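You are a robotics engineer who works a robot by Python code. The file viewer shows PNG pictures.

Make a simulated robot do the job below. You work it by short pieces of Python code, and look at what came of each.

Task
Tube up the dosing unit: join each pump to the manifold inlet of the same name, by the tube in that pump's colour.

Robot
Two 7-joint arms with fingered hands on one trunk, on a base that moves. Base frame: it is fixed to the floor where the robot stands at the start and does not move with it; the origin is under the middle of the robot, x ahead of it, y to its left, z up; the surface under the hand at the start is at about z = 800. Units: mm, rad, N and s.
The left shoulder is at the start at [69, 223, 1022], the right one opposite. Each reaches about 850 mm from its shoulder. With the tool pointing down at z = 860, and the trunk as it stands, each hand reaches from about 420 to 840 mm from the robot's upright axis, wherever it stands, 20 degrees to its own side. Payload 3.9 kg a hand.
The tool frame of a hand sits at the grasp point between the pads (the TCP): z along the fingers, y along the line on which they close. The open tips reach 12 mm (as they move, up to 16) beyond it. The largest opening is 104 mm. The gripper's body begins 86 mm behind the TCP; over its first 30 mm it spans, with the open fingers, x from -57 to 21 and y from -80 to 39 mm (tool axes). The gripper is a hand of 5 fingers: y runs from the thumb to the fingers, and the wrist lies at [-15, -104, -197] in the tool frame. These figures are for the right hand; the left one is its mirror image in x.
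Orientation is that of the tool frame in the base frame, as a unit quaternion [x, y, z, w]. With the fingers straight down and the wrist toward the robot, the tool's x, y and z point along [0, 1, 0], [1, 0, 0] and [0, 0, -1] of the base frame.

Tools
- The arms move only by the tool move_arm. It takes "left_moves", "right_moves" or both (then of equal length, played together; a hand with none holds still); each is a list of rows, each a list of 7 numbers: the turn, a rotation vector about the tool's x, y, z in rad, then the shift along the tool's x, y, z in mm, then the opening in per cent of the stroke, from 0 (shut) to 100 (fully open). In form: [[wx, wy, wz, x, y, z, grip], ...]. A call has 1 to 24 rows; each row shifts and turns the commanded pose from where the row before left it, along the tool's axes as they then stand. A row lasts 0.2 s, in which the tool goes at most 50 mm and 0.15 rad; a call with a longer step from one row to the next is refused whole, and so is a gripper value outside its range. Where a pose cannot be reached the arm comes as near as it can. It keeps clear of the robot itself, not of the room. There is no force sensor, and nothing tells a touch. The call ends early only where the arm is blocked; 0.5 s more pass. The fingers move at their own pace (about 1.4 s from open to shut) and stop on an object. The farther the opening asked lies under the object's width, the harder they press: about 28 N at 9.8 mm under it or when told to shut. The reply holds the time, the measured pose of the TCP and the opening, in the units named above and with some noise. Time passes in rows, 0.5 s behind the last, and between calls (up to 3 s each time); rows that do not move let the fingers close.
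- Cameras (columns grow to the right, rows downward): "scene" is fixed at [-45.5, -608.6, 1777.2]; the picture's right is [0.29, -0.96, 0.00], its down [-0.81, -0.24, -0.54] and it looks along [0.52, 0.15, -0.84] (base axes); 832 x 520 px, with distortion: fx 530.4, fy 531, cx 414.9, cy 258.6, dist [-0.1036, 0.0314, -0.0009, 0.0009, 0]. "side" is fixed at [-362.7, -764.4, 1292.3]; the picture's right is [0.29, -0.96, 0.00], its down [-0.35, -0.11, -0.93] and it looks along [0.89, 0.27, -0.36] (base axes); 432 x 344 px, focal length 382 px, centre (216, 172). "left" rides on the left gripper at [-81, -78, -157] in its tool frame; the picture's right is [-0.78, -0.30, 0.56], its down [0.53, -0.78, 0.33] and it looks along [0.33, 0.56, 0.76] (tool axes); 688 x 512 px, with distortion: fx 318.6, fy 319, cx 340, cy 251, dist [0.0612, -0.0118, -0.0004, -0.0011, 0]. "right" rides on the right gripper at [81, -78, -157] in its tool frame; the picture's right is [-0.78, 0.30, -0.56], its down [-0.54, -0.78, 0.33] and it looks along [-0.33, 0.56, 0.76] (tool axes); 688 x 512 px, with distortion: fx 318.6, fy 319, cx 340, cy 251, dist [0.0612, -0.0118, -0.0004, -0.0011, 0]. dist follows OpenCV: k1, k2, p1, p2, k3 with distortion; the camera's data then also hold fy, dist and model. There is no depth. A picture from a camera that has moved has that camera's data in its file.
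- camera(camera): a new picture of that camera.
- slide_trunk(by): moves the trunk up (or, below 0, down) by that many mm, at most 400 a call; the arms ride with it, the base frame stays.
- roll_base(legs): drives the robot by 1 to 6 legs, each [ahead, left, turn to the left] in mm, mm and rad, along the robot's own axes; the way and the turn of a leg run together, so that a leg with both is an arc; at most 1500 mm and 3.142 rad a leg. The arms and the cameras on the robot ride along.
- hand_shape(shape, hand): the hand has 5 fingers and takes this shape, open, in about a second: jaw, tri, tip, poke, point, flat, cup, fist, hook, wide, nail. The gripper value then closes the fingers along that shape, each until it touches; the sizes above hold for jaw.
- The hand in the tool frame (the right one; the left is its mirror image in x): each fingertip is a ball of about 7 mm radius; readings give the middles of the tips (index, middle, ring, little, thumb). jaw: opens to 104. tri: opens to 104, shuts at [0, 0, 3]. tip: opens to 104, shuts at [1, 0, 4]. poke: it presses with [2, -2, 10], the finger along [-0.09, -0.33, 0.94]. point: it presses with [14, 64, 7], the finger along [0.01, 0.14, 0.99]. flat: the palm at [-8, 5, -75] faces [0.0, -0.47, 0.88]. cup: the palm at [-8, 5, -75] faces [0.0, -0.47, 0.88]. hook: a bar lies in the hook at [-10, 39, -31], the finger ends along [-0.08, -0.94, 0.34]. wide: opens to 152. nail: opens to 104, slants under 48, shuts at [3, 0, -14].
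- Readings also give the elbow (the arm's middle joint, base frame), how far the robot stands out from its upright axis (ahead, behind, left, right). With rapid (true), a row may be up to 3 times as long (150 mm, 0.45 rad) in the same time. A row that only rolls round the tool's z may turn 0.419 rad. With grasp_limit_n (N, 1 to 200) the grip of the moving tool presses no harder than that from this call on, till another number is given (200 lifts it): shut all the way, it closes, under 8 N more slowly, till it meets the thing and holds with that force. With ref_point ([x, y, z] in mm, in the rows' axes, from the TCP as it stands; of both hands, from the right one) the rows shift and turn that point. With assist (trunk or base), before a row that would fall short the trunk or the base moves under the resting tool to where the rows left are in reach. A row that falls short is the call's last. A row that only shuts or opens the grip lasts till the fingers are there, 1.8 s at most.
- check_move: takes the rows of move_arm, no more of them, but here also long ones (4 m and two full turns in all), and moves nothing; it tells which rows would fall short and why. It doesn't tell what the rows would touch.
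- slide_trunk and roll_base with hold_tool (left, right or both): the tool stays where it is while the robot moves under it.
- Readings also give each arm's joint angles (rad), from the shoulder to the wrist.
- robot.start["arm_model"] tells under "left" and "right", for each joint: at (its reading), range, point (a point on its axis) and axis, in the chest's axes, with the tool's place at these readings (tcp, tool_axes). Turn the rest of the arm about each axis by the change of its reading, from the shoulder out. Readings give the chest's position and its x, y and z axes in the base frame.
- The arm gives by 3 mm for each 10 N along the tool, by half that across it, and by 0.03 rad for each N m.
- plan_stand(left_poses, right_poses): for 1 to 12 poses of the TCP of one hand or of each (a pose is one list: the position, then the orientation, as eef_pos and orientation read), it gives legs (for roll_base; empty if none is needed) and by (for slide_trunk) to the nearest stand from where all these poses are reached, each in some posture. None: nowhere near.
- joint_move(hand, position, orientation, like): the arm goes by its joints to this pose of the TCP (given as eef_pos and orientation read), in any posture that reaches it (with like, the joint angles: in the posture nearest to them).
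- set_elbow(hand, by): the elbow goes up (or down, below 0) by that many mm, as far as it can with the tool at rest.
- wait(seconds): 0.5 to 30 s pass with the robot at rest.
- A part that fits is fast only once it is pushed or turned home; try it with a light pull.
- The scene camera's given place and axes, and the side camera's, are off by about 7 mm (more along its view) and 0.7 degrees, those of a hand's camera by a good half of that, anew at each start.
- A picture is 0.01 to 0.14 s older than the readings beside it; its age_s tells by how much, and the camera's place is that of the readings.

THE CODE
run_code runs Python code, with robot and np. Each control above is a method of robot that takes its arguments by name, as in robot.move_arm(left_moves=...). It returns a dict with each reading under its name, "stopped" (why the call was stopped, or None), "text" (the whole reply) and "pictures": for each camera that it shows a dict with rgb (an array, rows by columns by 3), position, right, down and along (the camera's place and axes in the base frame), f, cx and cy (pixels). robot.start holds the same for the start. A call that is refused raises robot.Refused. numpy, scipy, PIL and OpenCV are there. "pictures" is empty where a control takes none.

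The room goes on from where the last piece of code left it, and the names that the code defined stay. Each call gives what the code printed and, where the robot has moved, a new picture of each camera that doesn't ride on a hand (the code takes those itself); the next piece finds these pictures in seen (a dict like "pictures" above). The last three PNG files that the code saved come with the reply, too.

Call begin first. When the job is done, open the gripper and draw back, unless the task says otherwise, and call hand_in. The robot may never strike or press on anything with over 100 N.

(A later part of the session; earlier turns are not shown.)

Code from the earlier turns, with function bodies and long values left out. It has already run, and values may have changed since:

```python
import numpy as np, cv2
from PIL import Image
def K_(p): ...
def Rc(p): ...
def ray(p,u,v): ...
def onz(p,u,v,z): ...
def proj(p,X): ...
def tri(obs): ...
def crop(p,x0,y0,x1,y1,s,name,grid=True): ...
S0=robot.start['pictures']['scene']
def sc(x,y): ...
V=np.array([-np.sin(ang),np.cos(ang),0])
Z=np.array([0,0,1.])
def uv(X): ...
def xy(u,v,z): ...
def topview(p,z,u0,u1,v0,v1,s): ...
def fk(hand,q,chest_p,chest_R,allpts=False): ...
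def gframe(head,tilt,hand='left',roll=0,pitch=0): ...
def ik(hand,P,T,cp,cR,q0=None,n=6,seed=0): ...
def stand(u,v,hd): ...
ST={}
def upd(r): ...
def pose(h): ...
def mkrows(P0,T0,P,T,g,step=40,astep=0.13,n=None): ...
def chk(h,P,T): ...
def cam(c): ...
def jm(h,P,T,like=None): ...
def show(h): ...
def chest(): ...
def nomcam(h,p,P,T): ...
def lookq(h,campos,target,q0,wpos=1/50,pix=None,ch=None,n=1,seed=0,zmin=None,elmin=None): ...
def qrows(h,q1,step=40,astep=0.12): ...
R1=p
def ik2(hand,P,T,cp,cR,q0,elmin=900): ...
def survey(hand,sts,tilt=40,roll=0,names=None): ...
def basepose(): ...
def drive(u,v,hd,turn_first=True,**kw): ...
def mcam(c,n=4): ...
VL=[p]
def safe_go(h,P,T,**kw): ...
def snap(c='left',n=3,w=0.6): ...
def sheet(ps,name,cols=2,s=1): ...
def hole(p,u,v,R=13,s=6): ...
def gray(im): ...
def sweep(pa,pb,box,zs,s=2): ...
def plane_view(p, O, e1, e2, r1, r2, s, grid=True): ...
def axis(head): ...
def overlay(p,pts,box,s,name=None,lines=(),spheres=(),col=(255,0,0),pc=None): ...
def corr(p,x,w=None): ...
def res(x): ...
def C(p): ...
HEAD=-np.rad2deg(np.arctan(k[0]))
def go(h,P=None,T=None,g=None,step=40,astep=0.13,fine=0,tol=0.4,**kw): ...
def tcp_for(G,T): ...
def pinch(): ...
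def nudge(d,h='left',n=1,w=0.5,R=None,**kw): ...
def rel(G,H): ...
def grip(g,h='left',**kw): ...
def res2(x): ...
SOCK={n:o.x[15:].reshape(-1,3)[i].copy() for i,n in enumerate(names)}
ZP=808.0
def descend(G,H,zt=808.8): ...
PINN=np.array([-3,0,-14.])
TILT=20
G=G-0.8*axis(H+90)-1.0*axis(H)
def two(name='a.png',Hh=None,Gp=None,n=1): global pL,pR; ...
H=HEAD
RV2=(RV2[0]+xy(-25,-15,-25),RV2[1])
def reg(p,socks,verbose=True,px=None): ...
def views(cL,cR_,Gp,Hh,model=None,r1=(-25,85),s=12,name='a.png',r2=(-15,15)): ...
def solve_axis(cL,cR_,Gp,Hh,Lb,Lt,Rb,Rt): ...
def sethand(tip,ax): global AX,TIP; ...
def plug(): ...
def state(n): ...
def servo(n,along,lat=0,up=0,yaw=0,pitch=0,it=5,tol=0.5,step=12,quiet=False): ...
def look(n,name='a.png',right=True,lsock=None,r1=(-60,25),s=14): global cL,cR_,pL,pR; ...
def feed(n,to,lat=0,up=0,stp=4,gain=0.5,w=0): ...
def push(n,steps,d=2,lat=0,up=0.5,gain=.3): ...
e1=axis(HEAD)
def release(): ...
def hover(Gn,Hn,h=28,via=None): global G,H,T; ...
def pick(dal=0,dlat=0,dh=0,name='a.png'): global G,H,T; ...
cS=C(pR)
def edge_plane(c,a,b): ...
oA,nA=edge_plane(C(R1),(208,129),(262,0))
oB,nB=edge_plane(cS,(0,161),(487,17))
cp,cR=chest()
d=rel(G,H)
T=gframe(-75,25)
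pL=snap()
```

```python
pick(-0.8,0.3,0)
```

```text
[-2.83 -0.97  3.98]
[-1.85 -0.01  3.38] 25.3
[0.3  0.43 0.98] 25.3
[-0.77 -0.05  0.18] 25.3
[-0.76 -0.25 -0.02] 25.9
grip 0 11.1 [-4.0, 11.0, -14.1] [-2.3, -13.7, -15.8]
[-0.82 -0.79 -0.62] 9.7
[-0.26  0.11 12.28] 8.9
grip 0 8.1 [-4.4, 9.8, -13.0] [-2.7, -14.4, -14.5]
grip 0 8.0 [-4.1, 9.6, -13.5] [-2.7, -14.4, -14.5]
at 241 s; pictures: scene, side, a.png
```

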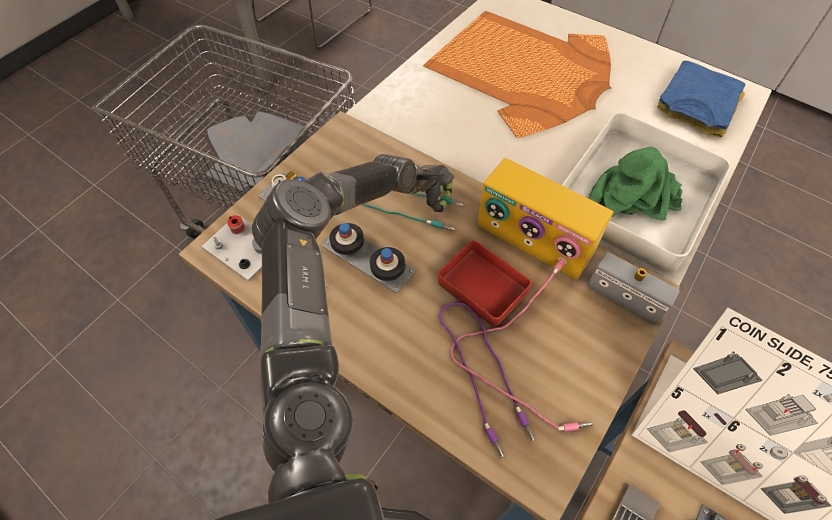

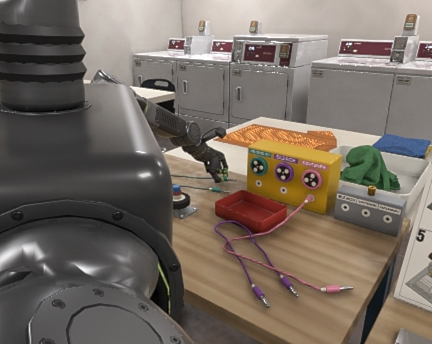

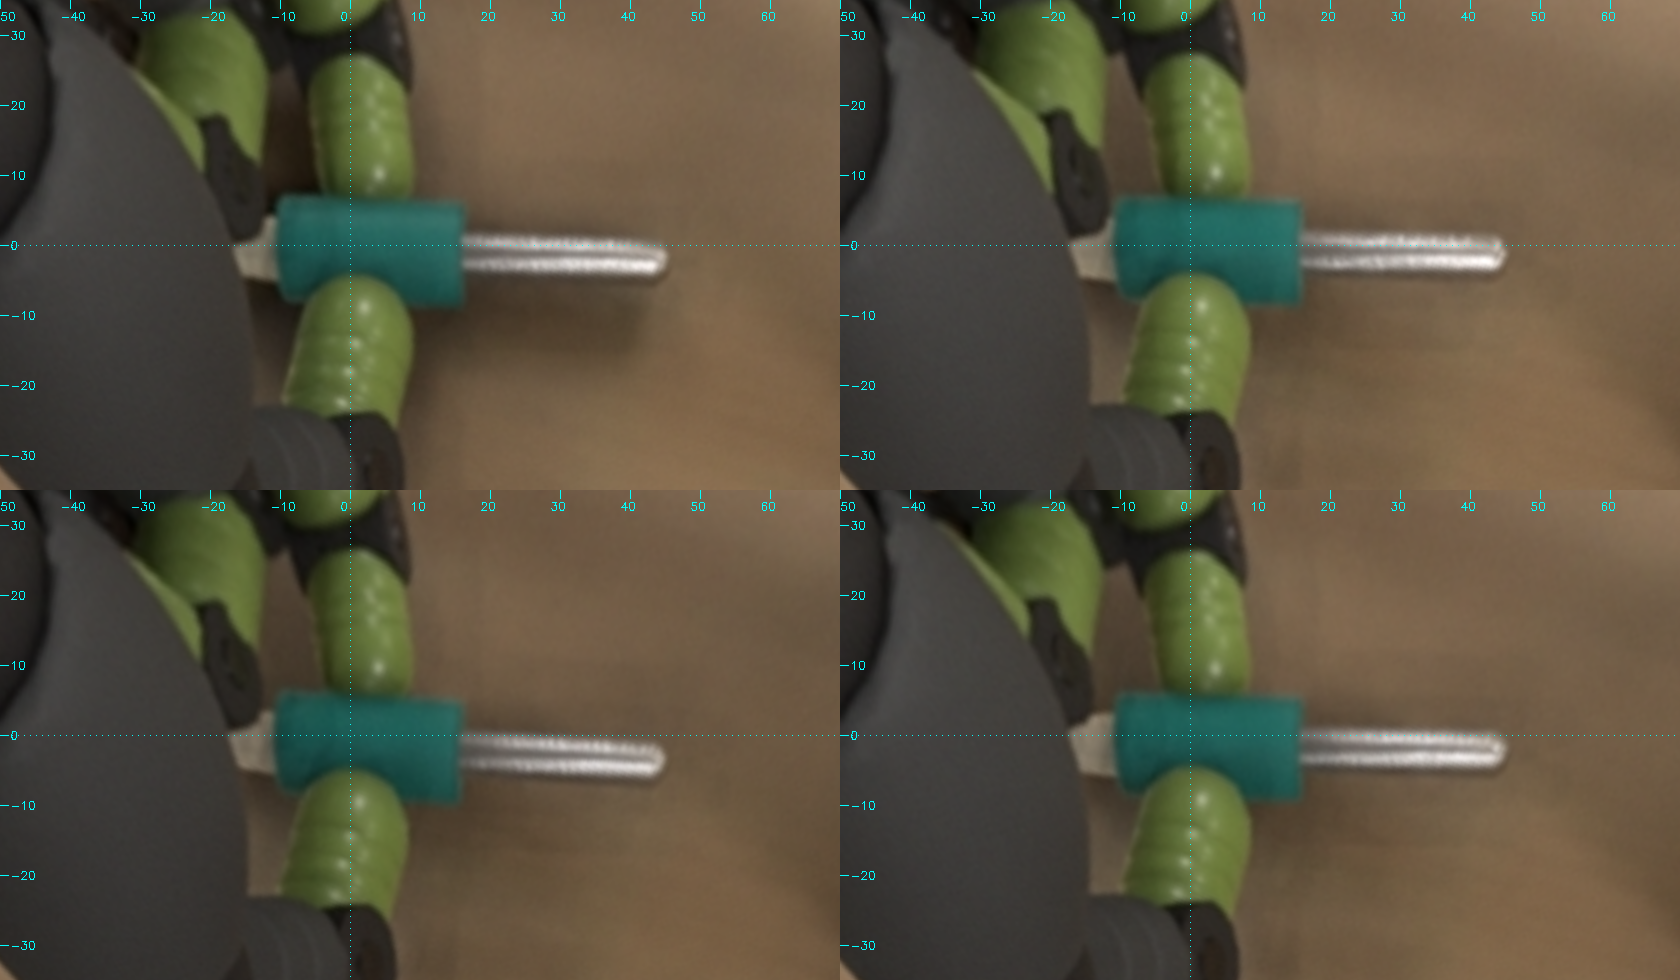

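```python
nudge(Z*55,n=3,w=0)
ok=True
for pp,h,ro in [((760,-225,885),-55,0),((735,-290,880),-22,0)]:
    T=gframe(h,TILT,roll=ro);ok=ok and safe_go('left',tcp_for(xy(*pp),T),T,step=22,astep=.1)
H=HEAD;T=gframe(H,TILT,roll=3)
ok=ok and safe_go('left',tcp_for(SOCK['det']-72*axis(H)+Z*27,T),T,step=20,astep=.1);show('left')
safe_go('right',xy(440,-720,960),RV2[1])
RV3=(RV2[0]+xy(25,100,-10),RV2[1])
safe_go('right',*RV3);show('right')
upd(robot.wait(seconds=.5))
pL=snap(w=0,n=2);pR=snap('right',w=0,n=3)
cL=reg(pL,['det']);cR_=reg(pR,['det']);Gp=pinch()
views(cL,cR_,Gp,H);Image.fromarray(np.hstack([pL['rgb'],pR['rgb']])).save('b.png')
```

```text
left uvz [ 744.35 -337.08  853.2 ] q [1.487, 1.276, -1.775, 1.583, 0.892, -1.684, 2.721] elbow [ 486.03 -222.35 1131.3 ] w 7.3
right uvz [ 557.21 -592.82  930.5 ] q [0.981, -0.052, -1.316, 1.018, 2.443, -0.735, 1.339] elbow [ 158.56 -876.78  960.8 ] w 12.5
left det px err [ 2.88 -5.09] shift [-2.73 -1.6  -1.57] area 383.5
right det px err [-0.68 -1.05] shift [-1.41  0.87  0.36] area 9.9
at 251 s; pictures: scene, side, a.png, b.png
```

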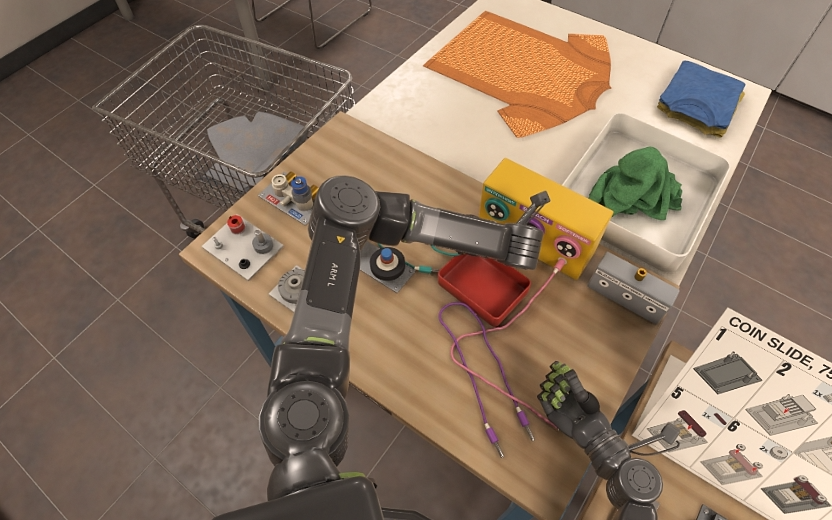

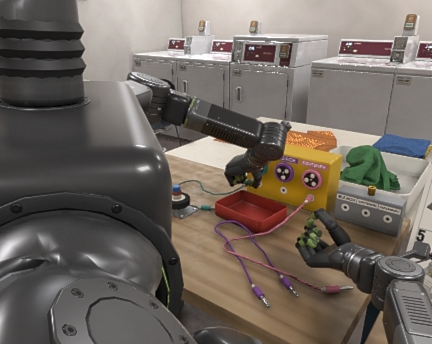

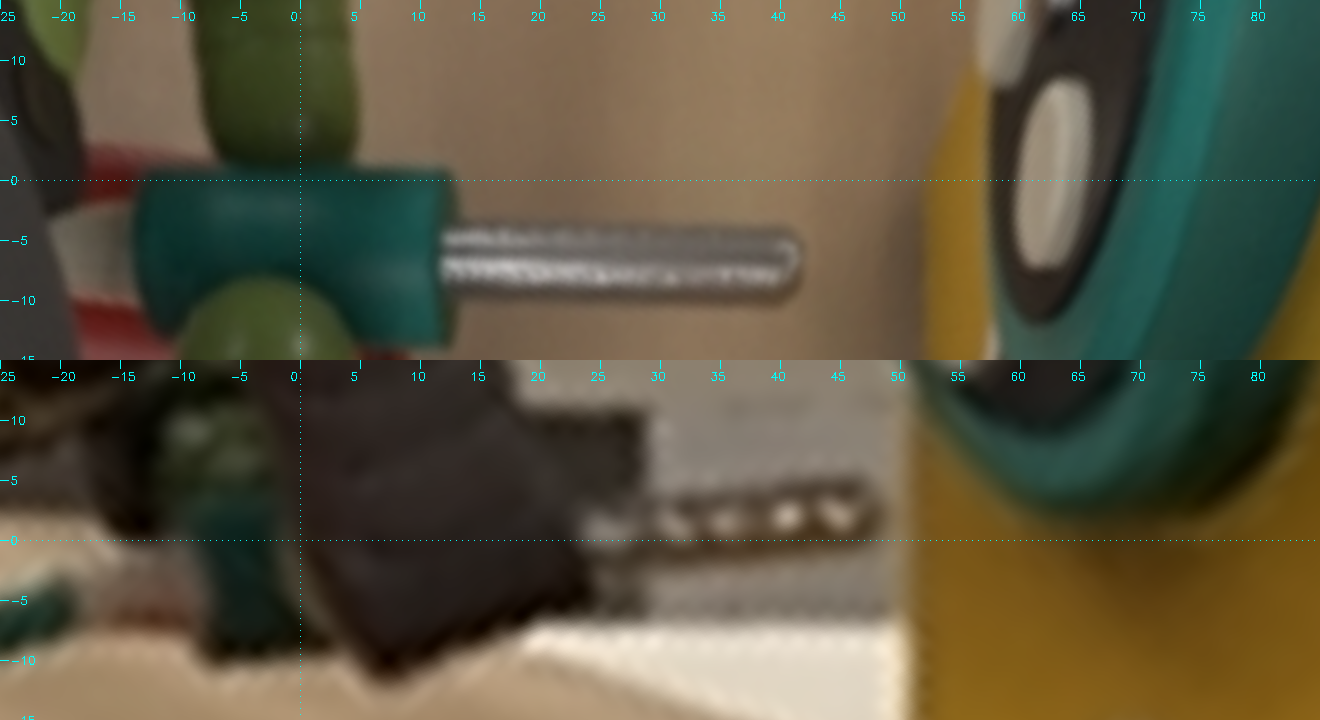

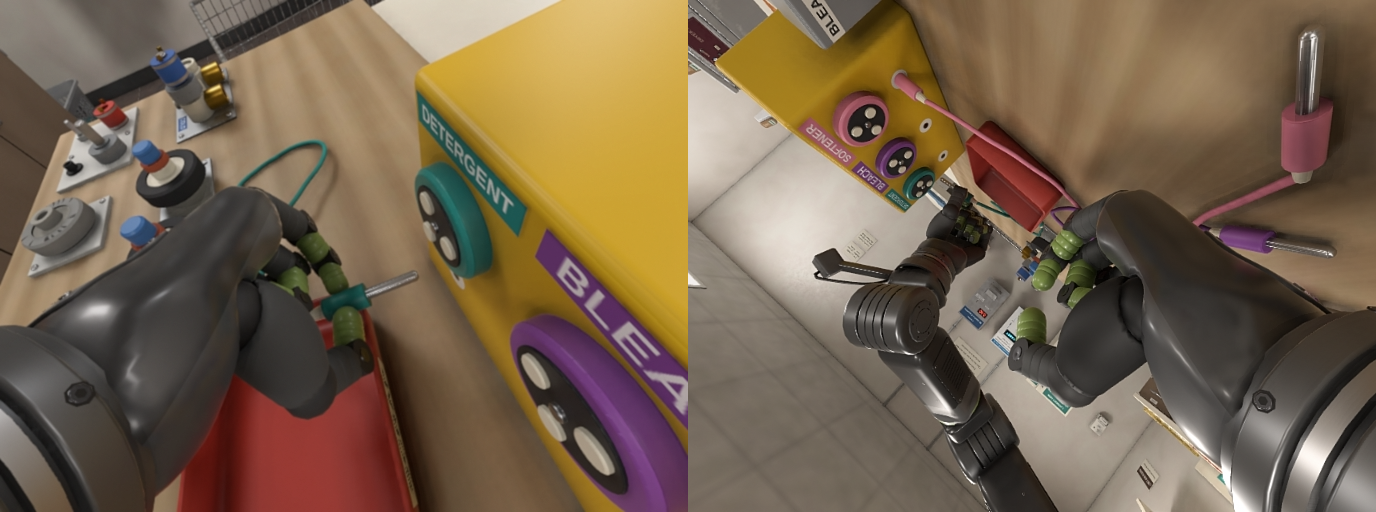

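```python
cL=C(pL)
views(cL,cR_,Gp,H);
```

```text
at 251 s; pictures: a.png
```

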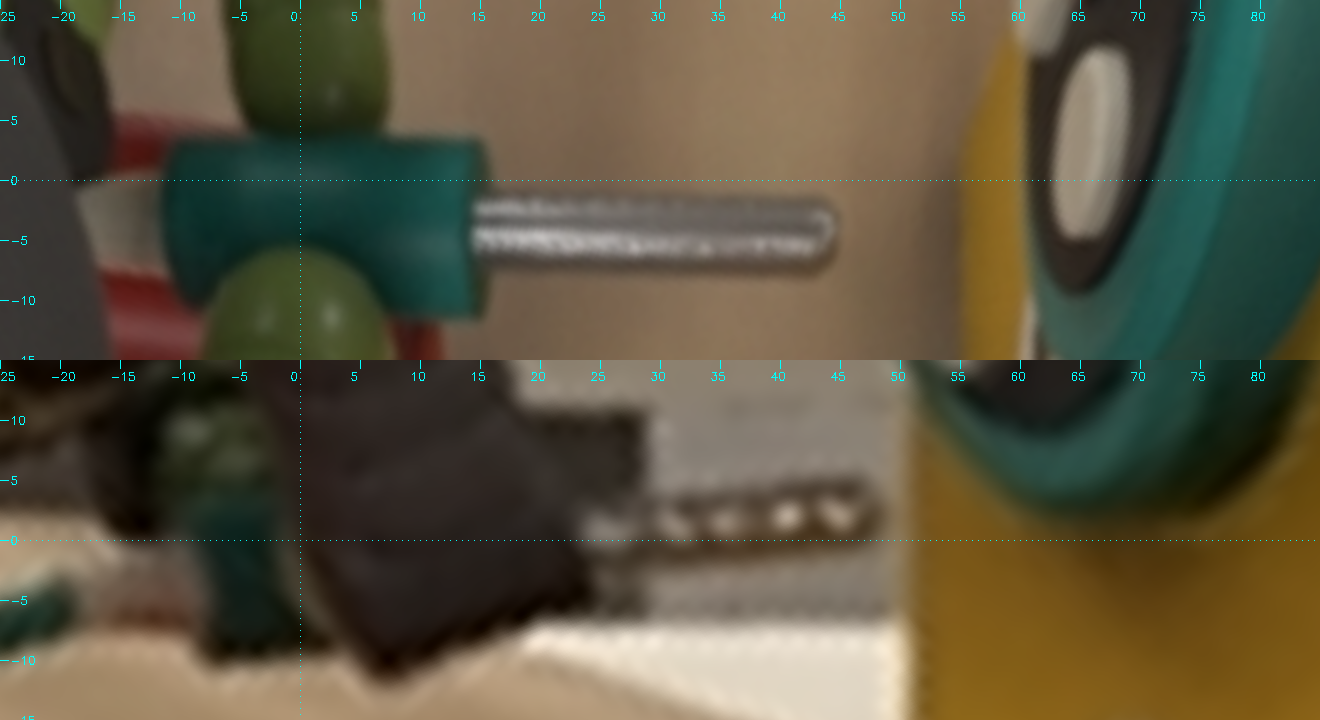

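```python
tip,ax=solve_axis(cL,cR_,Gp,H,(2,-4.0),(44.8,-4.8),(-6,-3.2),(45,2.2));sethand(tip,ax);print(state('det'))
servo('det',-14,up=12,pitch=-3.5,it=1)
servo('det',-4,up=3,pitch=-3.5,it=2)
RSH=np.array(cR_['position'])-np.array(C(pR)['position'])
look('det',right=['det'],r1=(-75,15),s=14);show('left')
```

```text
TIP [-45.88  -6.44  -2.4 ] AX [-0.973, -0.077, 0.22]
[-25.74  -6.36  29.71  -4.64   6.85]
  servo [-14.94  -0.84  13.86  -0.12  -3.23]
  servo [-4.9  -0.52  4.28 -0.25 -3.22]
  servo [-3.25  0.81  3.08 -0.25 -3.22]
right det px err [-0.66 -0.89] shift [-1.3   0.78  0.24] area 10.9
left uvz [ 764.09 -333.36  834.3 ] q [1.452, 1.133, -1.751, 1.26, 1.037, -1.691, 2.538] elbow [ 505.36 -262.08 1125.  ] w 7.0
at 256 s; pictures: scene, side, a.png
```

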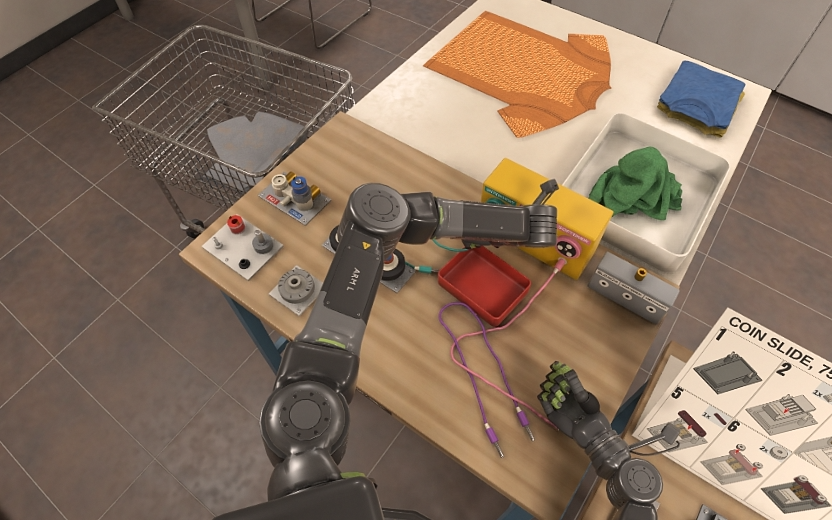

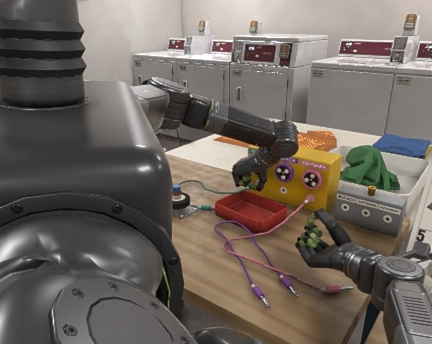

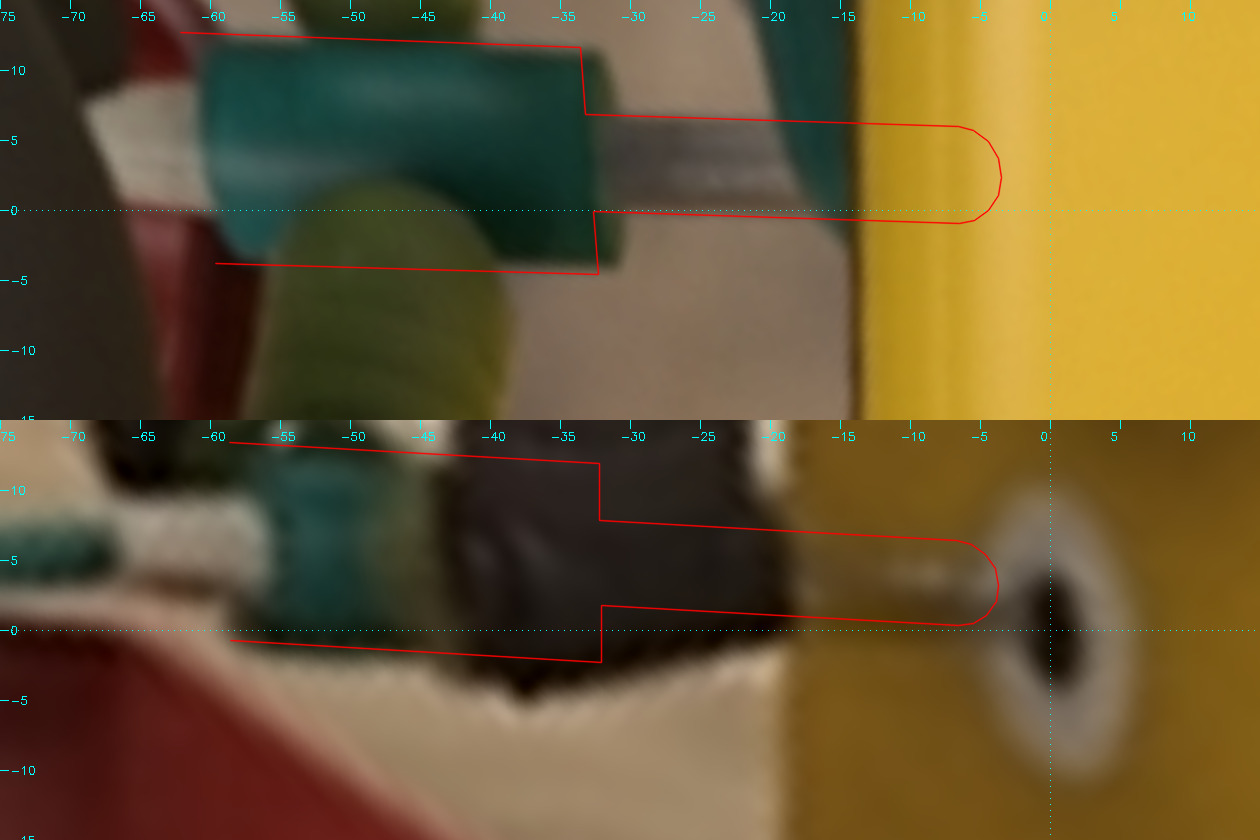

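```python
servo('det',-3,up=0.6,pitch=-3.5,it=4)
i0=look('det',None,right=['det'],r1=(-75,15),s=11)
feed('det',9,lat=0,up=0.3,w=.5)
i1=look('det',None,r1=(-75,15),s=11)
sheet([i0[0],i1[0],i0[1],i1[1]],'a.png')
```

```text
servo [-4.33  1.27  0.58 -0.12 -3.22]
  servo [-2.75 -0.6   1.68 -0.25 -3.22]
  servo [-3.28 -0.9   0.48 -0.25 -3.22]
  servo [-3.25 -0.99  0.48 -0.25 -3.22]
right det px err [-0.65 -1.08] shift [-1.42  0.88  0.42] area 10.0
  feed [ 1.11 -0.39  0.48 -0.25 -3.22] 6.9 [-3.1, 9.1, -15.0] [-4.3, -12.7, -14.2]
  feed [ 3.47  0.42  0.23 -0.22 -3.26] 6.8 [-4.4, 8.7, -14.2] [-2.4, -13.3, -14.8]
  feed [ 4.71  2.14  2.73 -0.09 -3.27] 6.8 [-4.6, 8.6, -12.9] [-0.2, -13.4, -14.7]
  feed [13.07  0.14  0.46 -0.1  -3.24] 4.7 [-3.6, 9.9, -11.7] [-1.6, -13.5, -14.9]
at 266 s; pictures: scene, side, a.png
```

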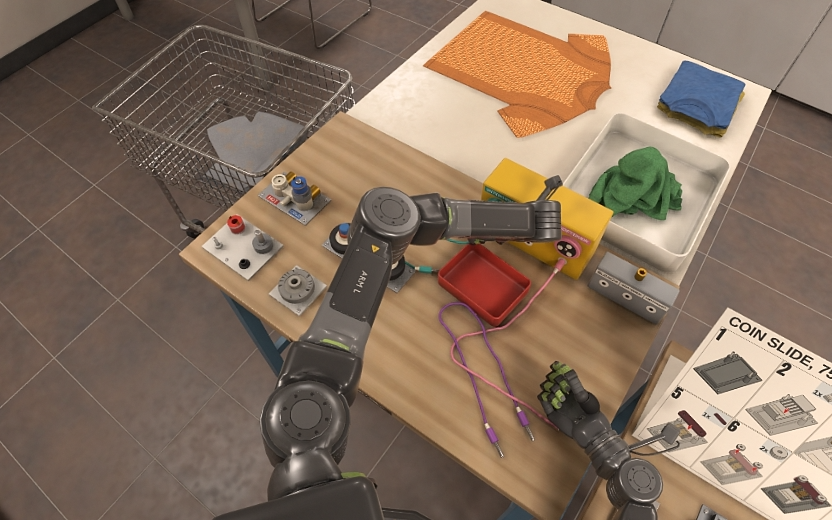

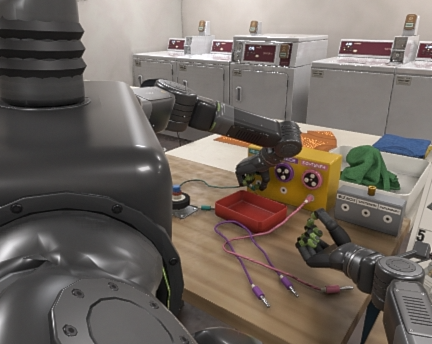

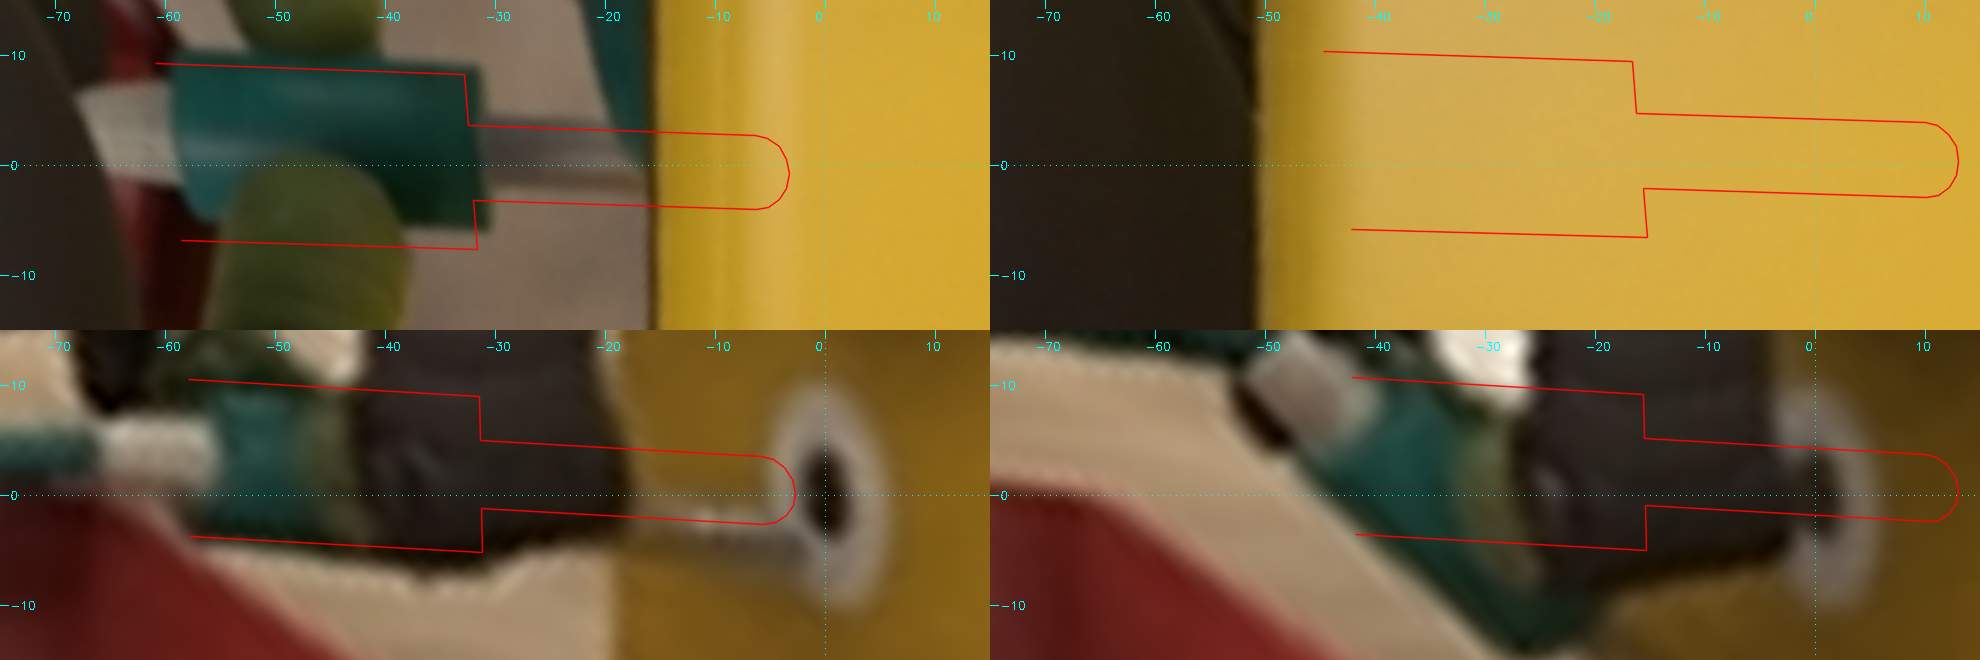

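```python
nudge(-13*e1+6*Z,n=2,w=0);nudge(-8*e1+30*Z,n=3,w=0);print(ST['left_grip_width'])
T=gframe(-25,15);safe_go('left',tcp_for(xy(755,-290,885),T),T,step=20,astep=.1);H=-25
print(ST['left_grip_width']);two('a.png');Image.fromarray(np.hstack([pL['rgb'],pR['rgb']])).save('b.png')
```

```text
4.5
4.5
at 270 s; pictures: scene, side, a.png, b.png
```

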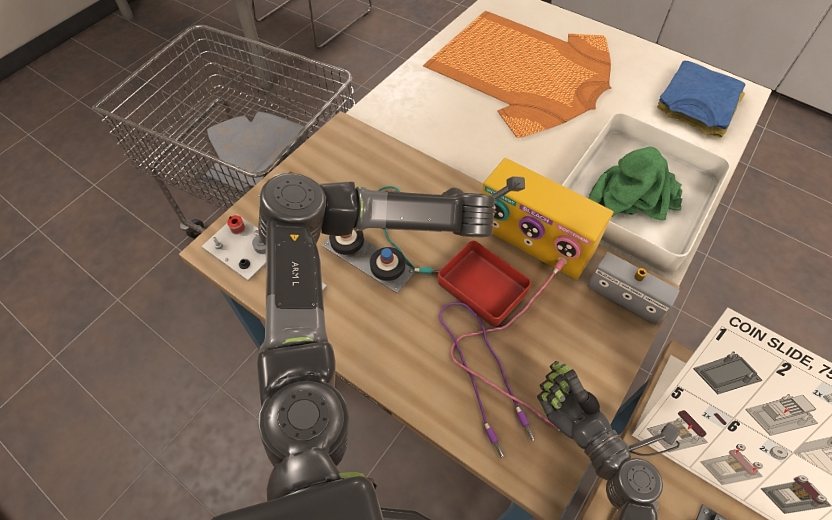

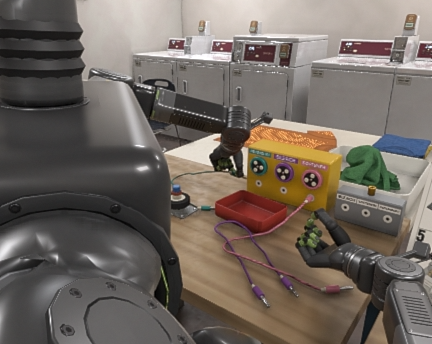

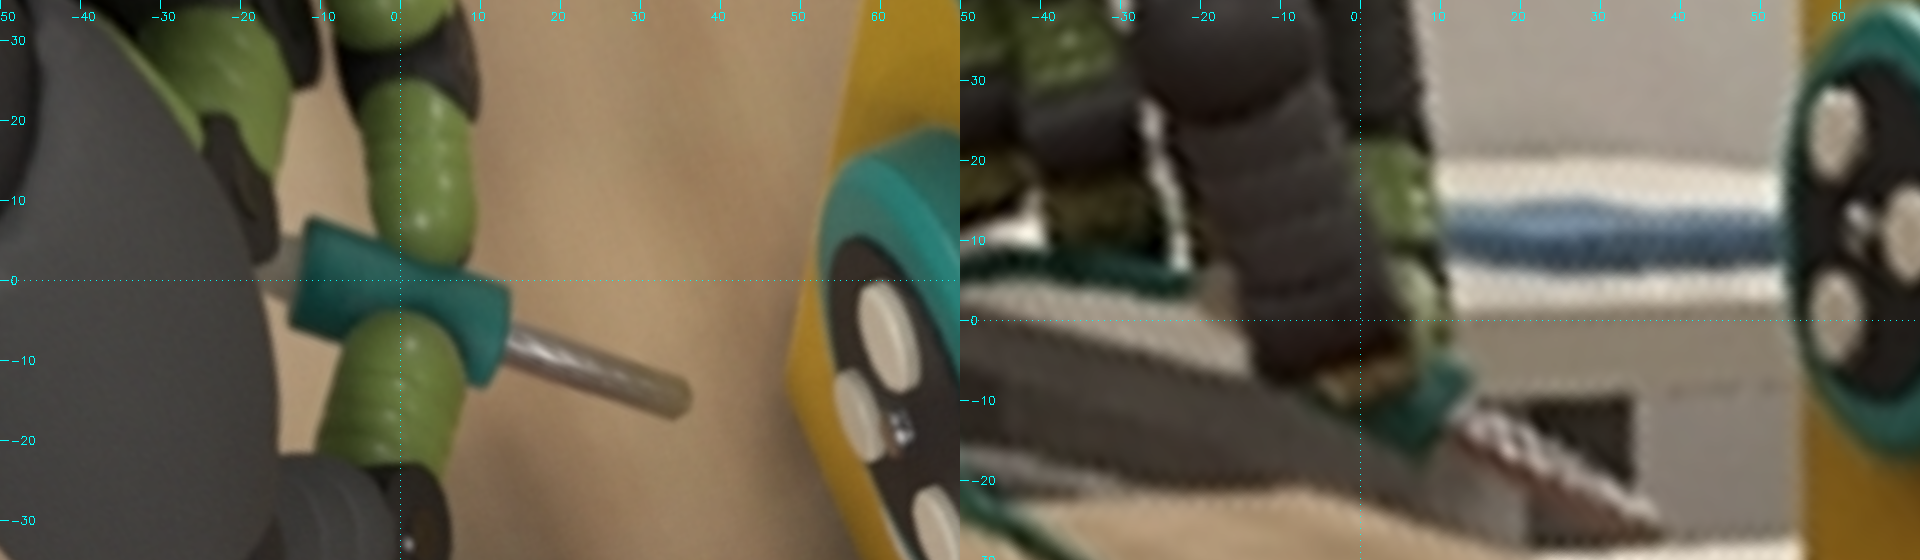

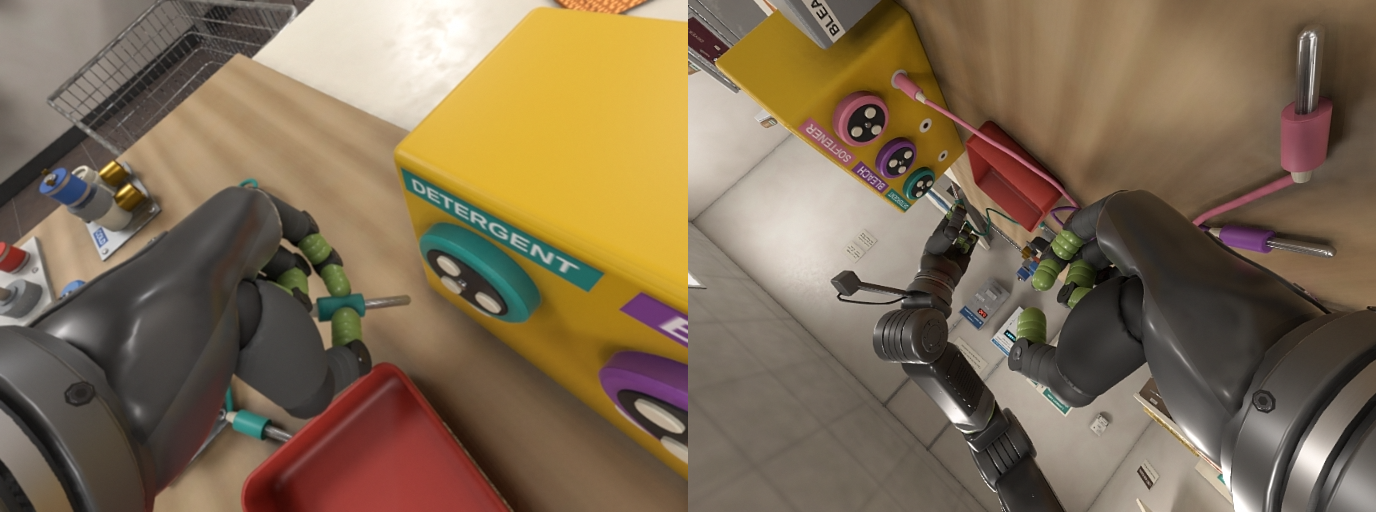

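```python
H=-60;T=gframe(H,22);Gd=xy(815,-200,ZP)
safe_go('left',tcp_for(Gd+Z*65,T),T,step=20,astep=.1)
safe_go('left',tcp_for(Gd+Z*25,T),T,step=15);print(ST['left_grip_width'])
grip(0,grasp_limit_n=6)
go('left',tcp_for(Gd+Z*3.5,T),T,step=4);print(rel(Gd,H),ST['left_grip_width'])
grip(27);nudge(Z*30,n=3)
G=Gd;p=snap(n=1)
a=plane_view(C(p),G,axis(H),axis(H+90),(-70,70),(-45,45),7)
T=gframe(-75,25);safe_go('left',tcp_for(xy(730,-200,930),T),T,step=30)
pL=snap();Image.fromarray(a).save('a.png')
Image.fromarray(topview(C(pL),808,560,900,-400,0,3)).save('b.png')
```

```text
4.0
grip 0 4.8 [-3.9, 8.9, -11.9] [-1.8, -12.5, -15.0]
[-0.62  0.9   5.5 ] 4.9
grip 27 28.1 [-3.3, 22.1, -14.0] [-2.0, -21.7, -14.9]
at 283 s; pictures: scene, side, a.png, b.png
```

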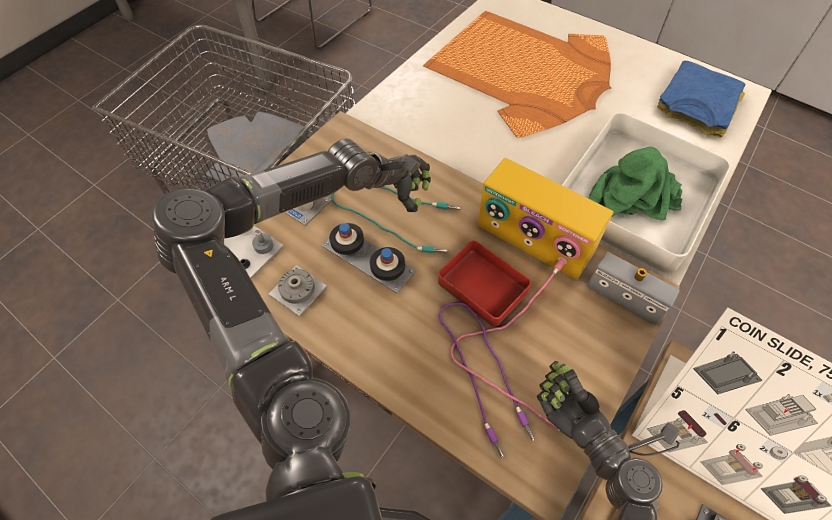

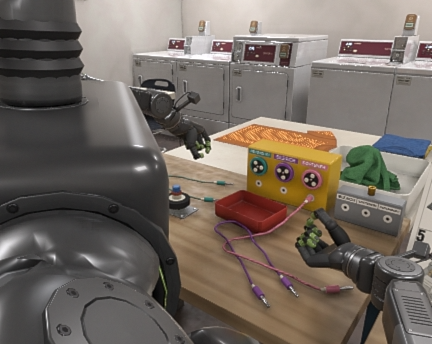

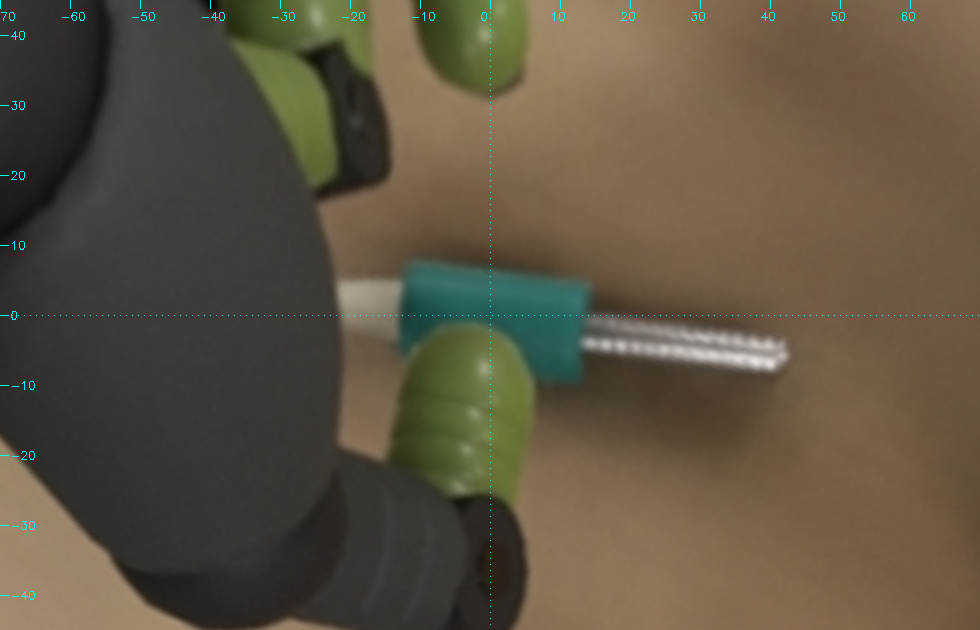

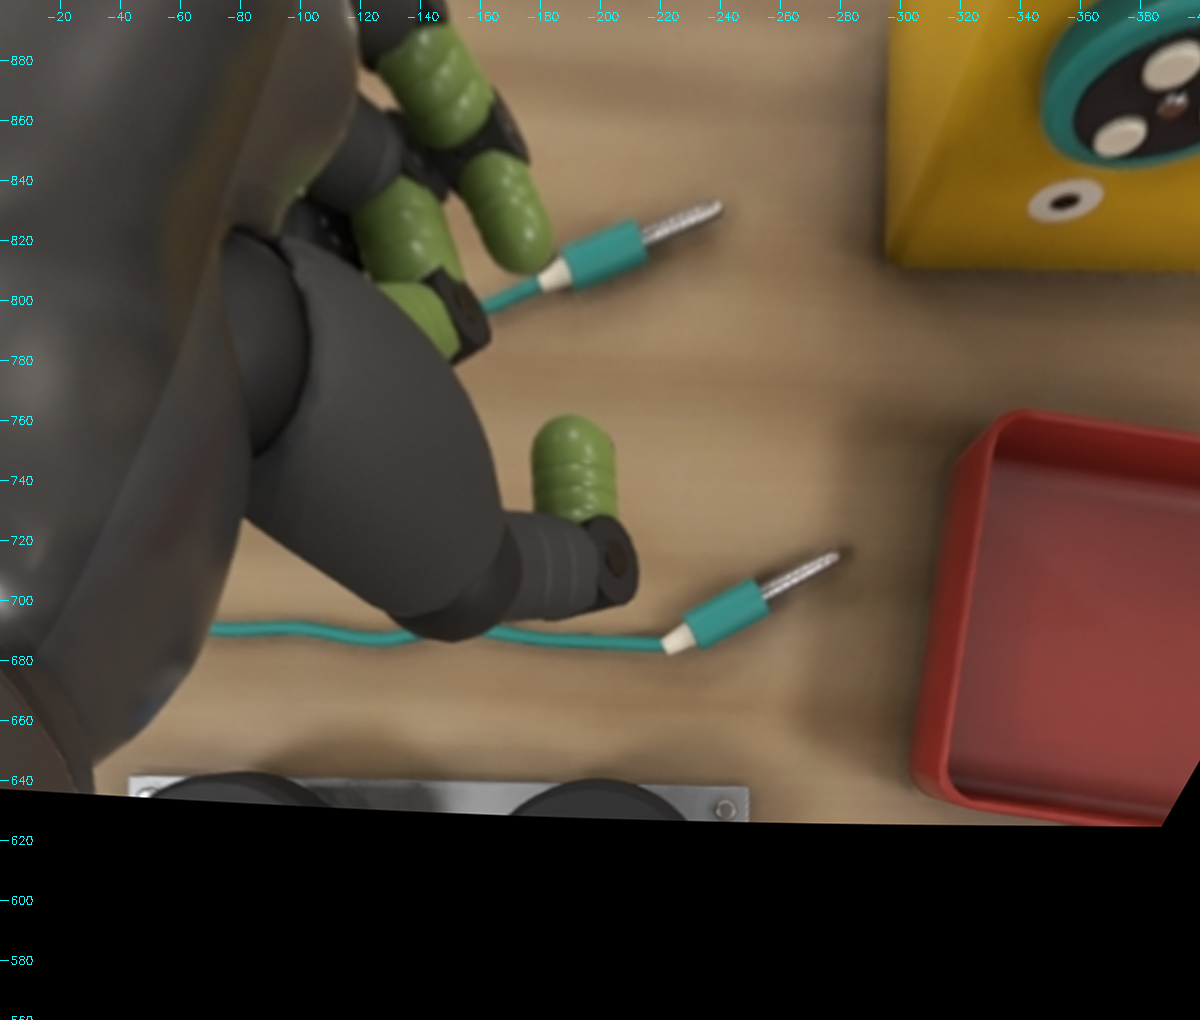

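```python
cp,cR=chest()
for pp,h,tl in [((695,-242,808),-62,12),((640,-270,890),-100,15),((540,-290,808),-120,15),((540,-290,808),-150,15),((520,-290,808),-180,15),((480,-300,808),-150,20),((640,-268,808),-70,-15)]:
    T_=gframe(h,tl);e,mg,q=ik2('left',xy(*pp)-T_@PINN,T_,cp,cR,np.array(ST['left_joint angles']),elmin=950);pts=fk('left',q,cp,cR,True)[2]
    print(pp,h,tl,round(e,2),round(mg,2),q,uv(pts[3]).round(),uv(pts[5]).round())
# roller post top and tyre, from earlier views
print('post',[uv(x) if i==0 else x for i,x in enumerate(tri([(C(VL[1]),38,140),(C(VL[3]),68,229),(C(VL[5]),130,138),(C(VL[4]),139,161)]))])
sheet([topview(C(VL[i]),z,540,700,-280,-120,4) for z in (835,) for i in (1,3,5)],'a.png',cols=3)
```

```text
(695, -242, 808) -62 12 0.0 0.75 [ 0.7   1.77 -1.39  1.77  0.59 -0.61  2.03] [ 391. -118. 1189.] [ 577. -242.  984.]
(640, -270, 890) -100 15 0.0 0.53 [ 1.    2.03 -1.54  1.88  1.72 -0.3   0.37] [ 315.  -87. 1227.] [ 548. -188. 1062.]
(540, -290, 808) -120 15 0.0 0.49 [ 1.4   2.08 -2.07  1.96  2.04 -0.27 -0.43] [ 279.  -68. 1174.] [ 482. -182.  980.]
(540, -290, 808) -150 15 0.0 0.43 [ 1.63  1.99 -2.13  1.74  2.3  -0.76 -1.07] [ 304.  -75. 1141.] [ 544. -167.  980.]
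(520, -290, 808) -180 15 0.0 0.39 [ 1.28  1.81 -1.89  1.63  2.47 -1.   -1.54] [ 362.  -99. 1166.] [ 585. -186.  980.]
(480, -300, 808) -150 20 0.0 0.4 [ 1.6   2.1  -2.16  1.88  2.28 -0.76 -1.04] [ 269.  -66. 1144.] [ 497. -170.  974.]
(640, -268, 808) -70 -15 0.0 0.55 [ 0.43  1.68 -1.02  1.96  0.65 -1.18  1.69] [ 414. -133. 1172.] [ 552. -332.  990.]
post [array([591.31, -11.55, 777.48]), array([20.6 , 27.19, 31.64, 30.1 ])]
at 283 s; pictures: a.png
```

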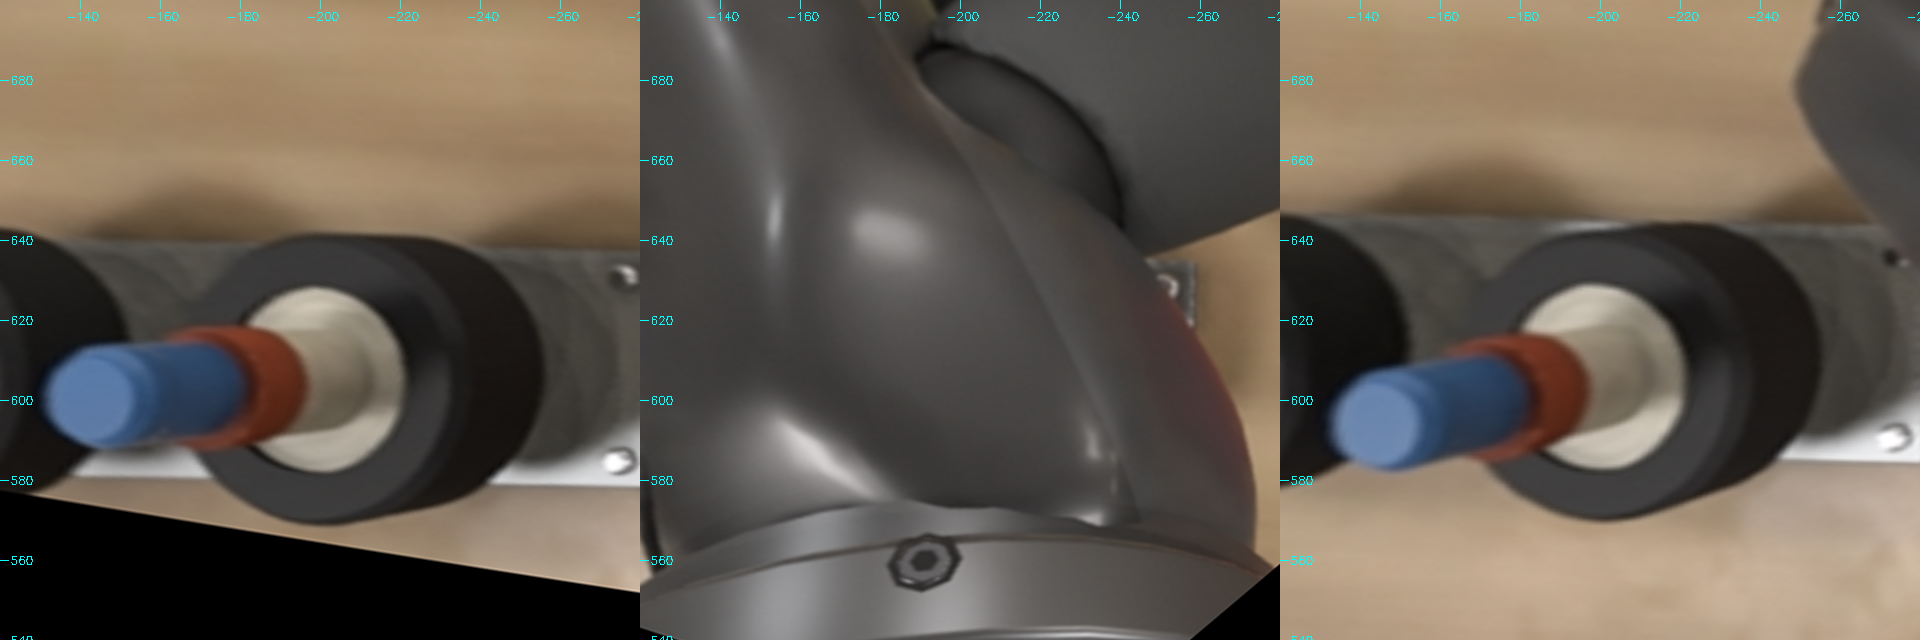

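```python
TILT=14
hover(xy(695.5,-242,ZP)-1.5*axis(-63),-63,via=90)
```

```text
left uvz [ 691.6  -239.65  821.7 ] q [1.237, 1.848, -1.759, 1.813, 0.7, -0.658, 1.778] elbow [ 351.11 -104.1  1175.7 ] w 28.3
[-2.77 -2.47 28.01]
at 286 s; pictures: scene, side, a.png
```

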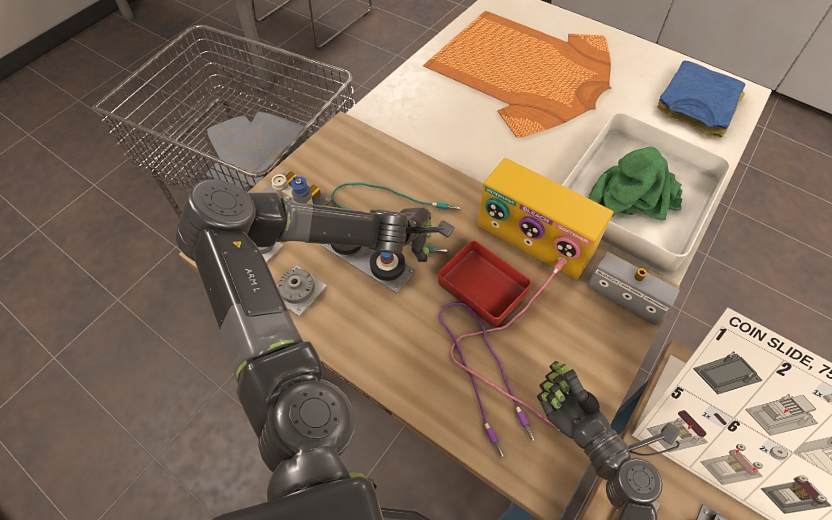

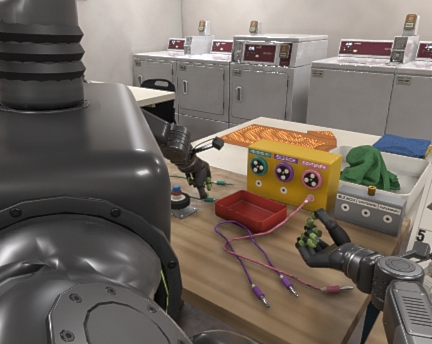

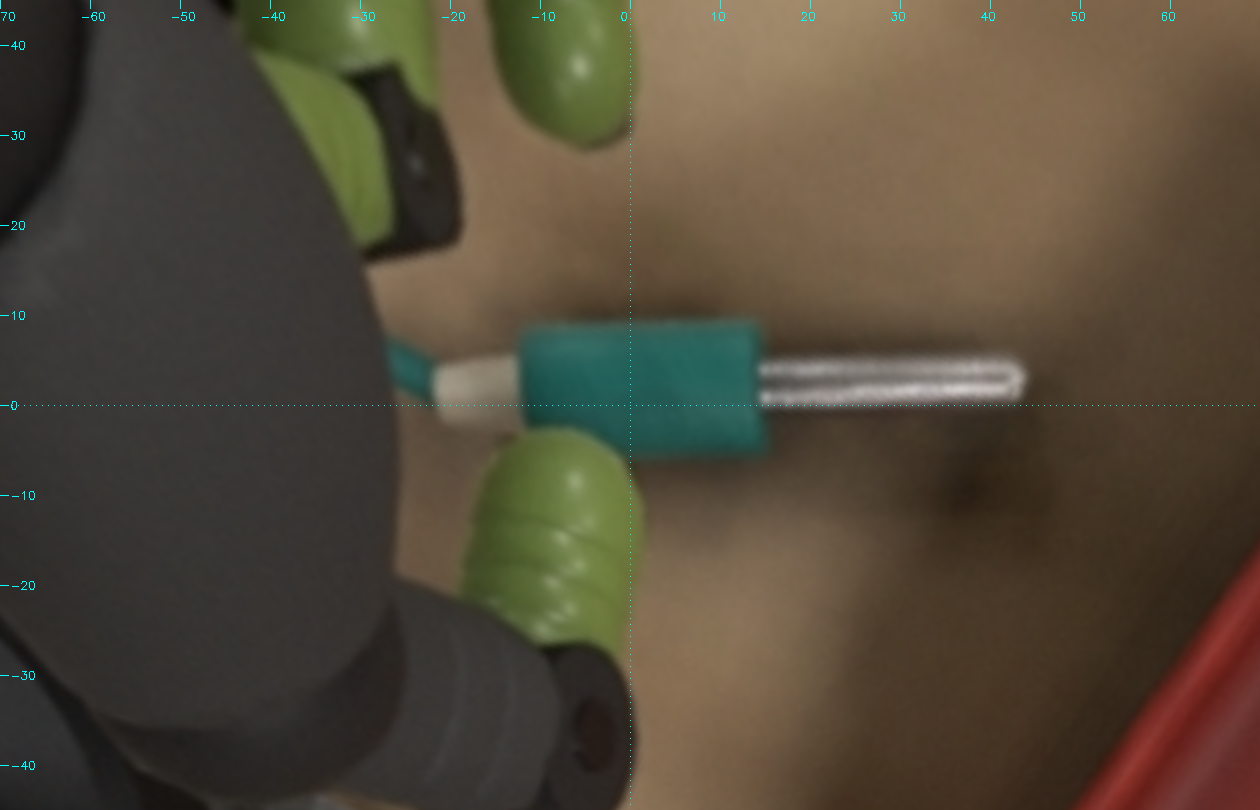

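```python
pick(-0.5,1.8,1.5)
if ST['left_grip_width']>6:
    ok=True
    for pp,h in [((690,-250,868),-70),((665,-290,868),-120),((610,-300,868),-160)]:
        T=gframe(h,TILT);ok=ok and safe_go('left',tcp_for(xy(*pp),T),T,step=20,astep=.1)
    show('left')
```

```text
[0.74 0.33 4.21]
[1.01 0.85 0.81] 28.3
[1.6  0.02 0.41] 28.3
grip 0 7.6 [-2.9, 9.7, -13.0] [-1.9, -13.9, -15.2]
[ 1.49 -0.    0.51] 7.6
[-0.13  1.71 16.91] 7.8
grip 0 6.8 [-4.8, 8.4, -12.7] [-2.5, -14.4, -14.9]
grip 0 6.3 [-4.2, 9.4, -14.0] [-2.5, -14.4, -14.9]
left uvz [ 608.87 -299.84  854.7 ] q [1.506, 1.812, -1.84, 1.511, 2.372, -1.028, -1.136] elbow [ 361.19 -105.27 1156.6 ] w 5.9
at 303 s; pictures: scene, side, a.png
```

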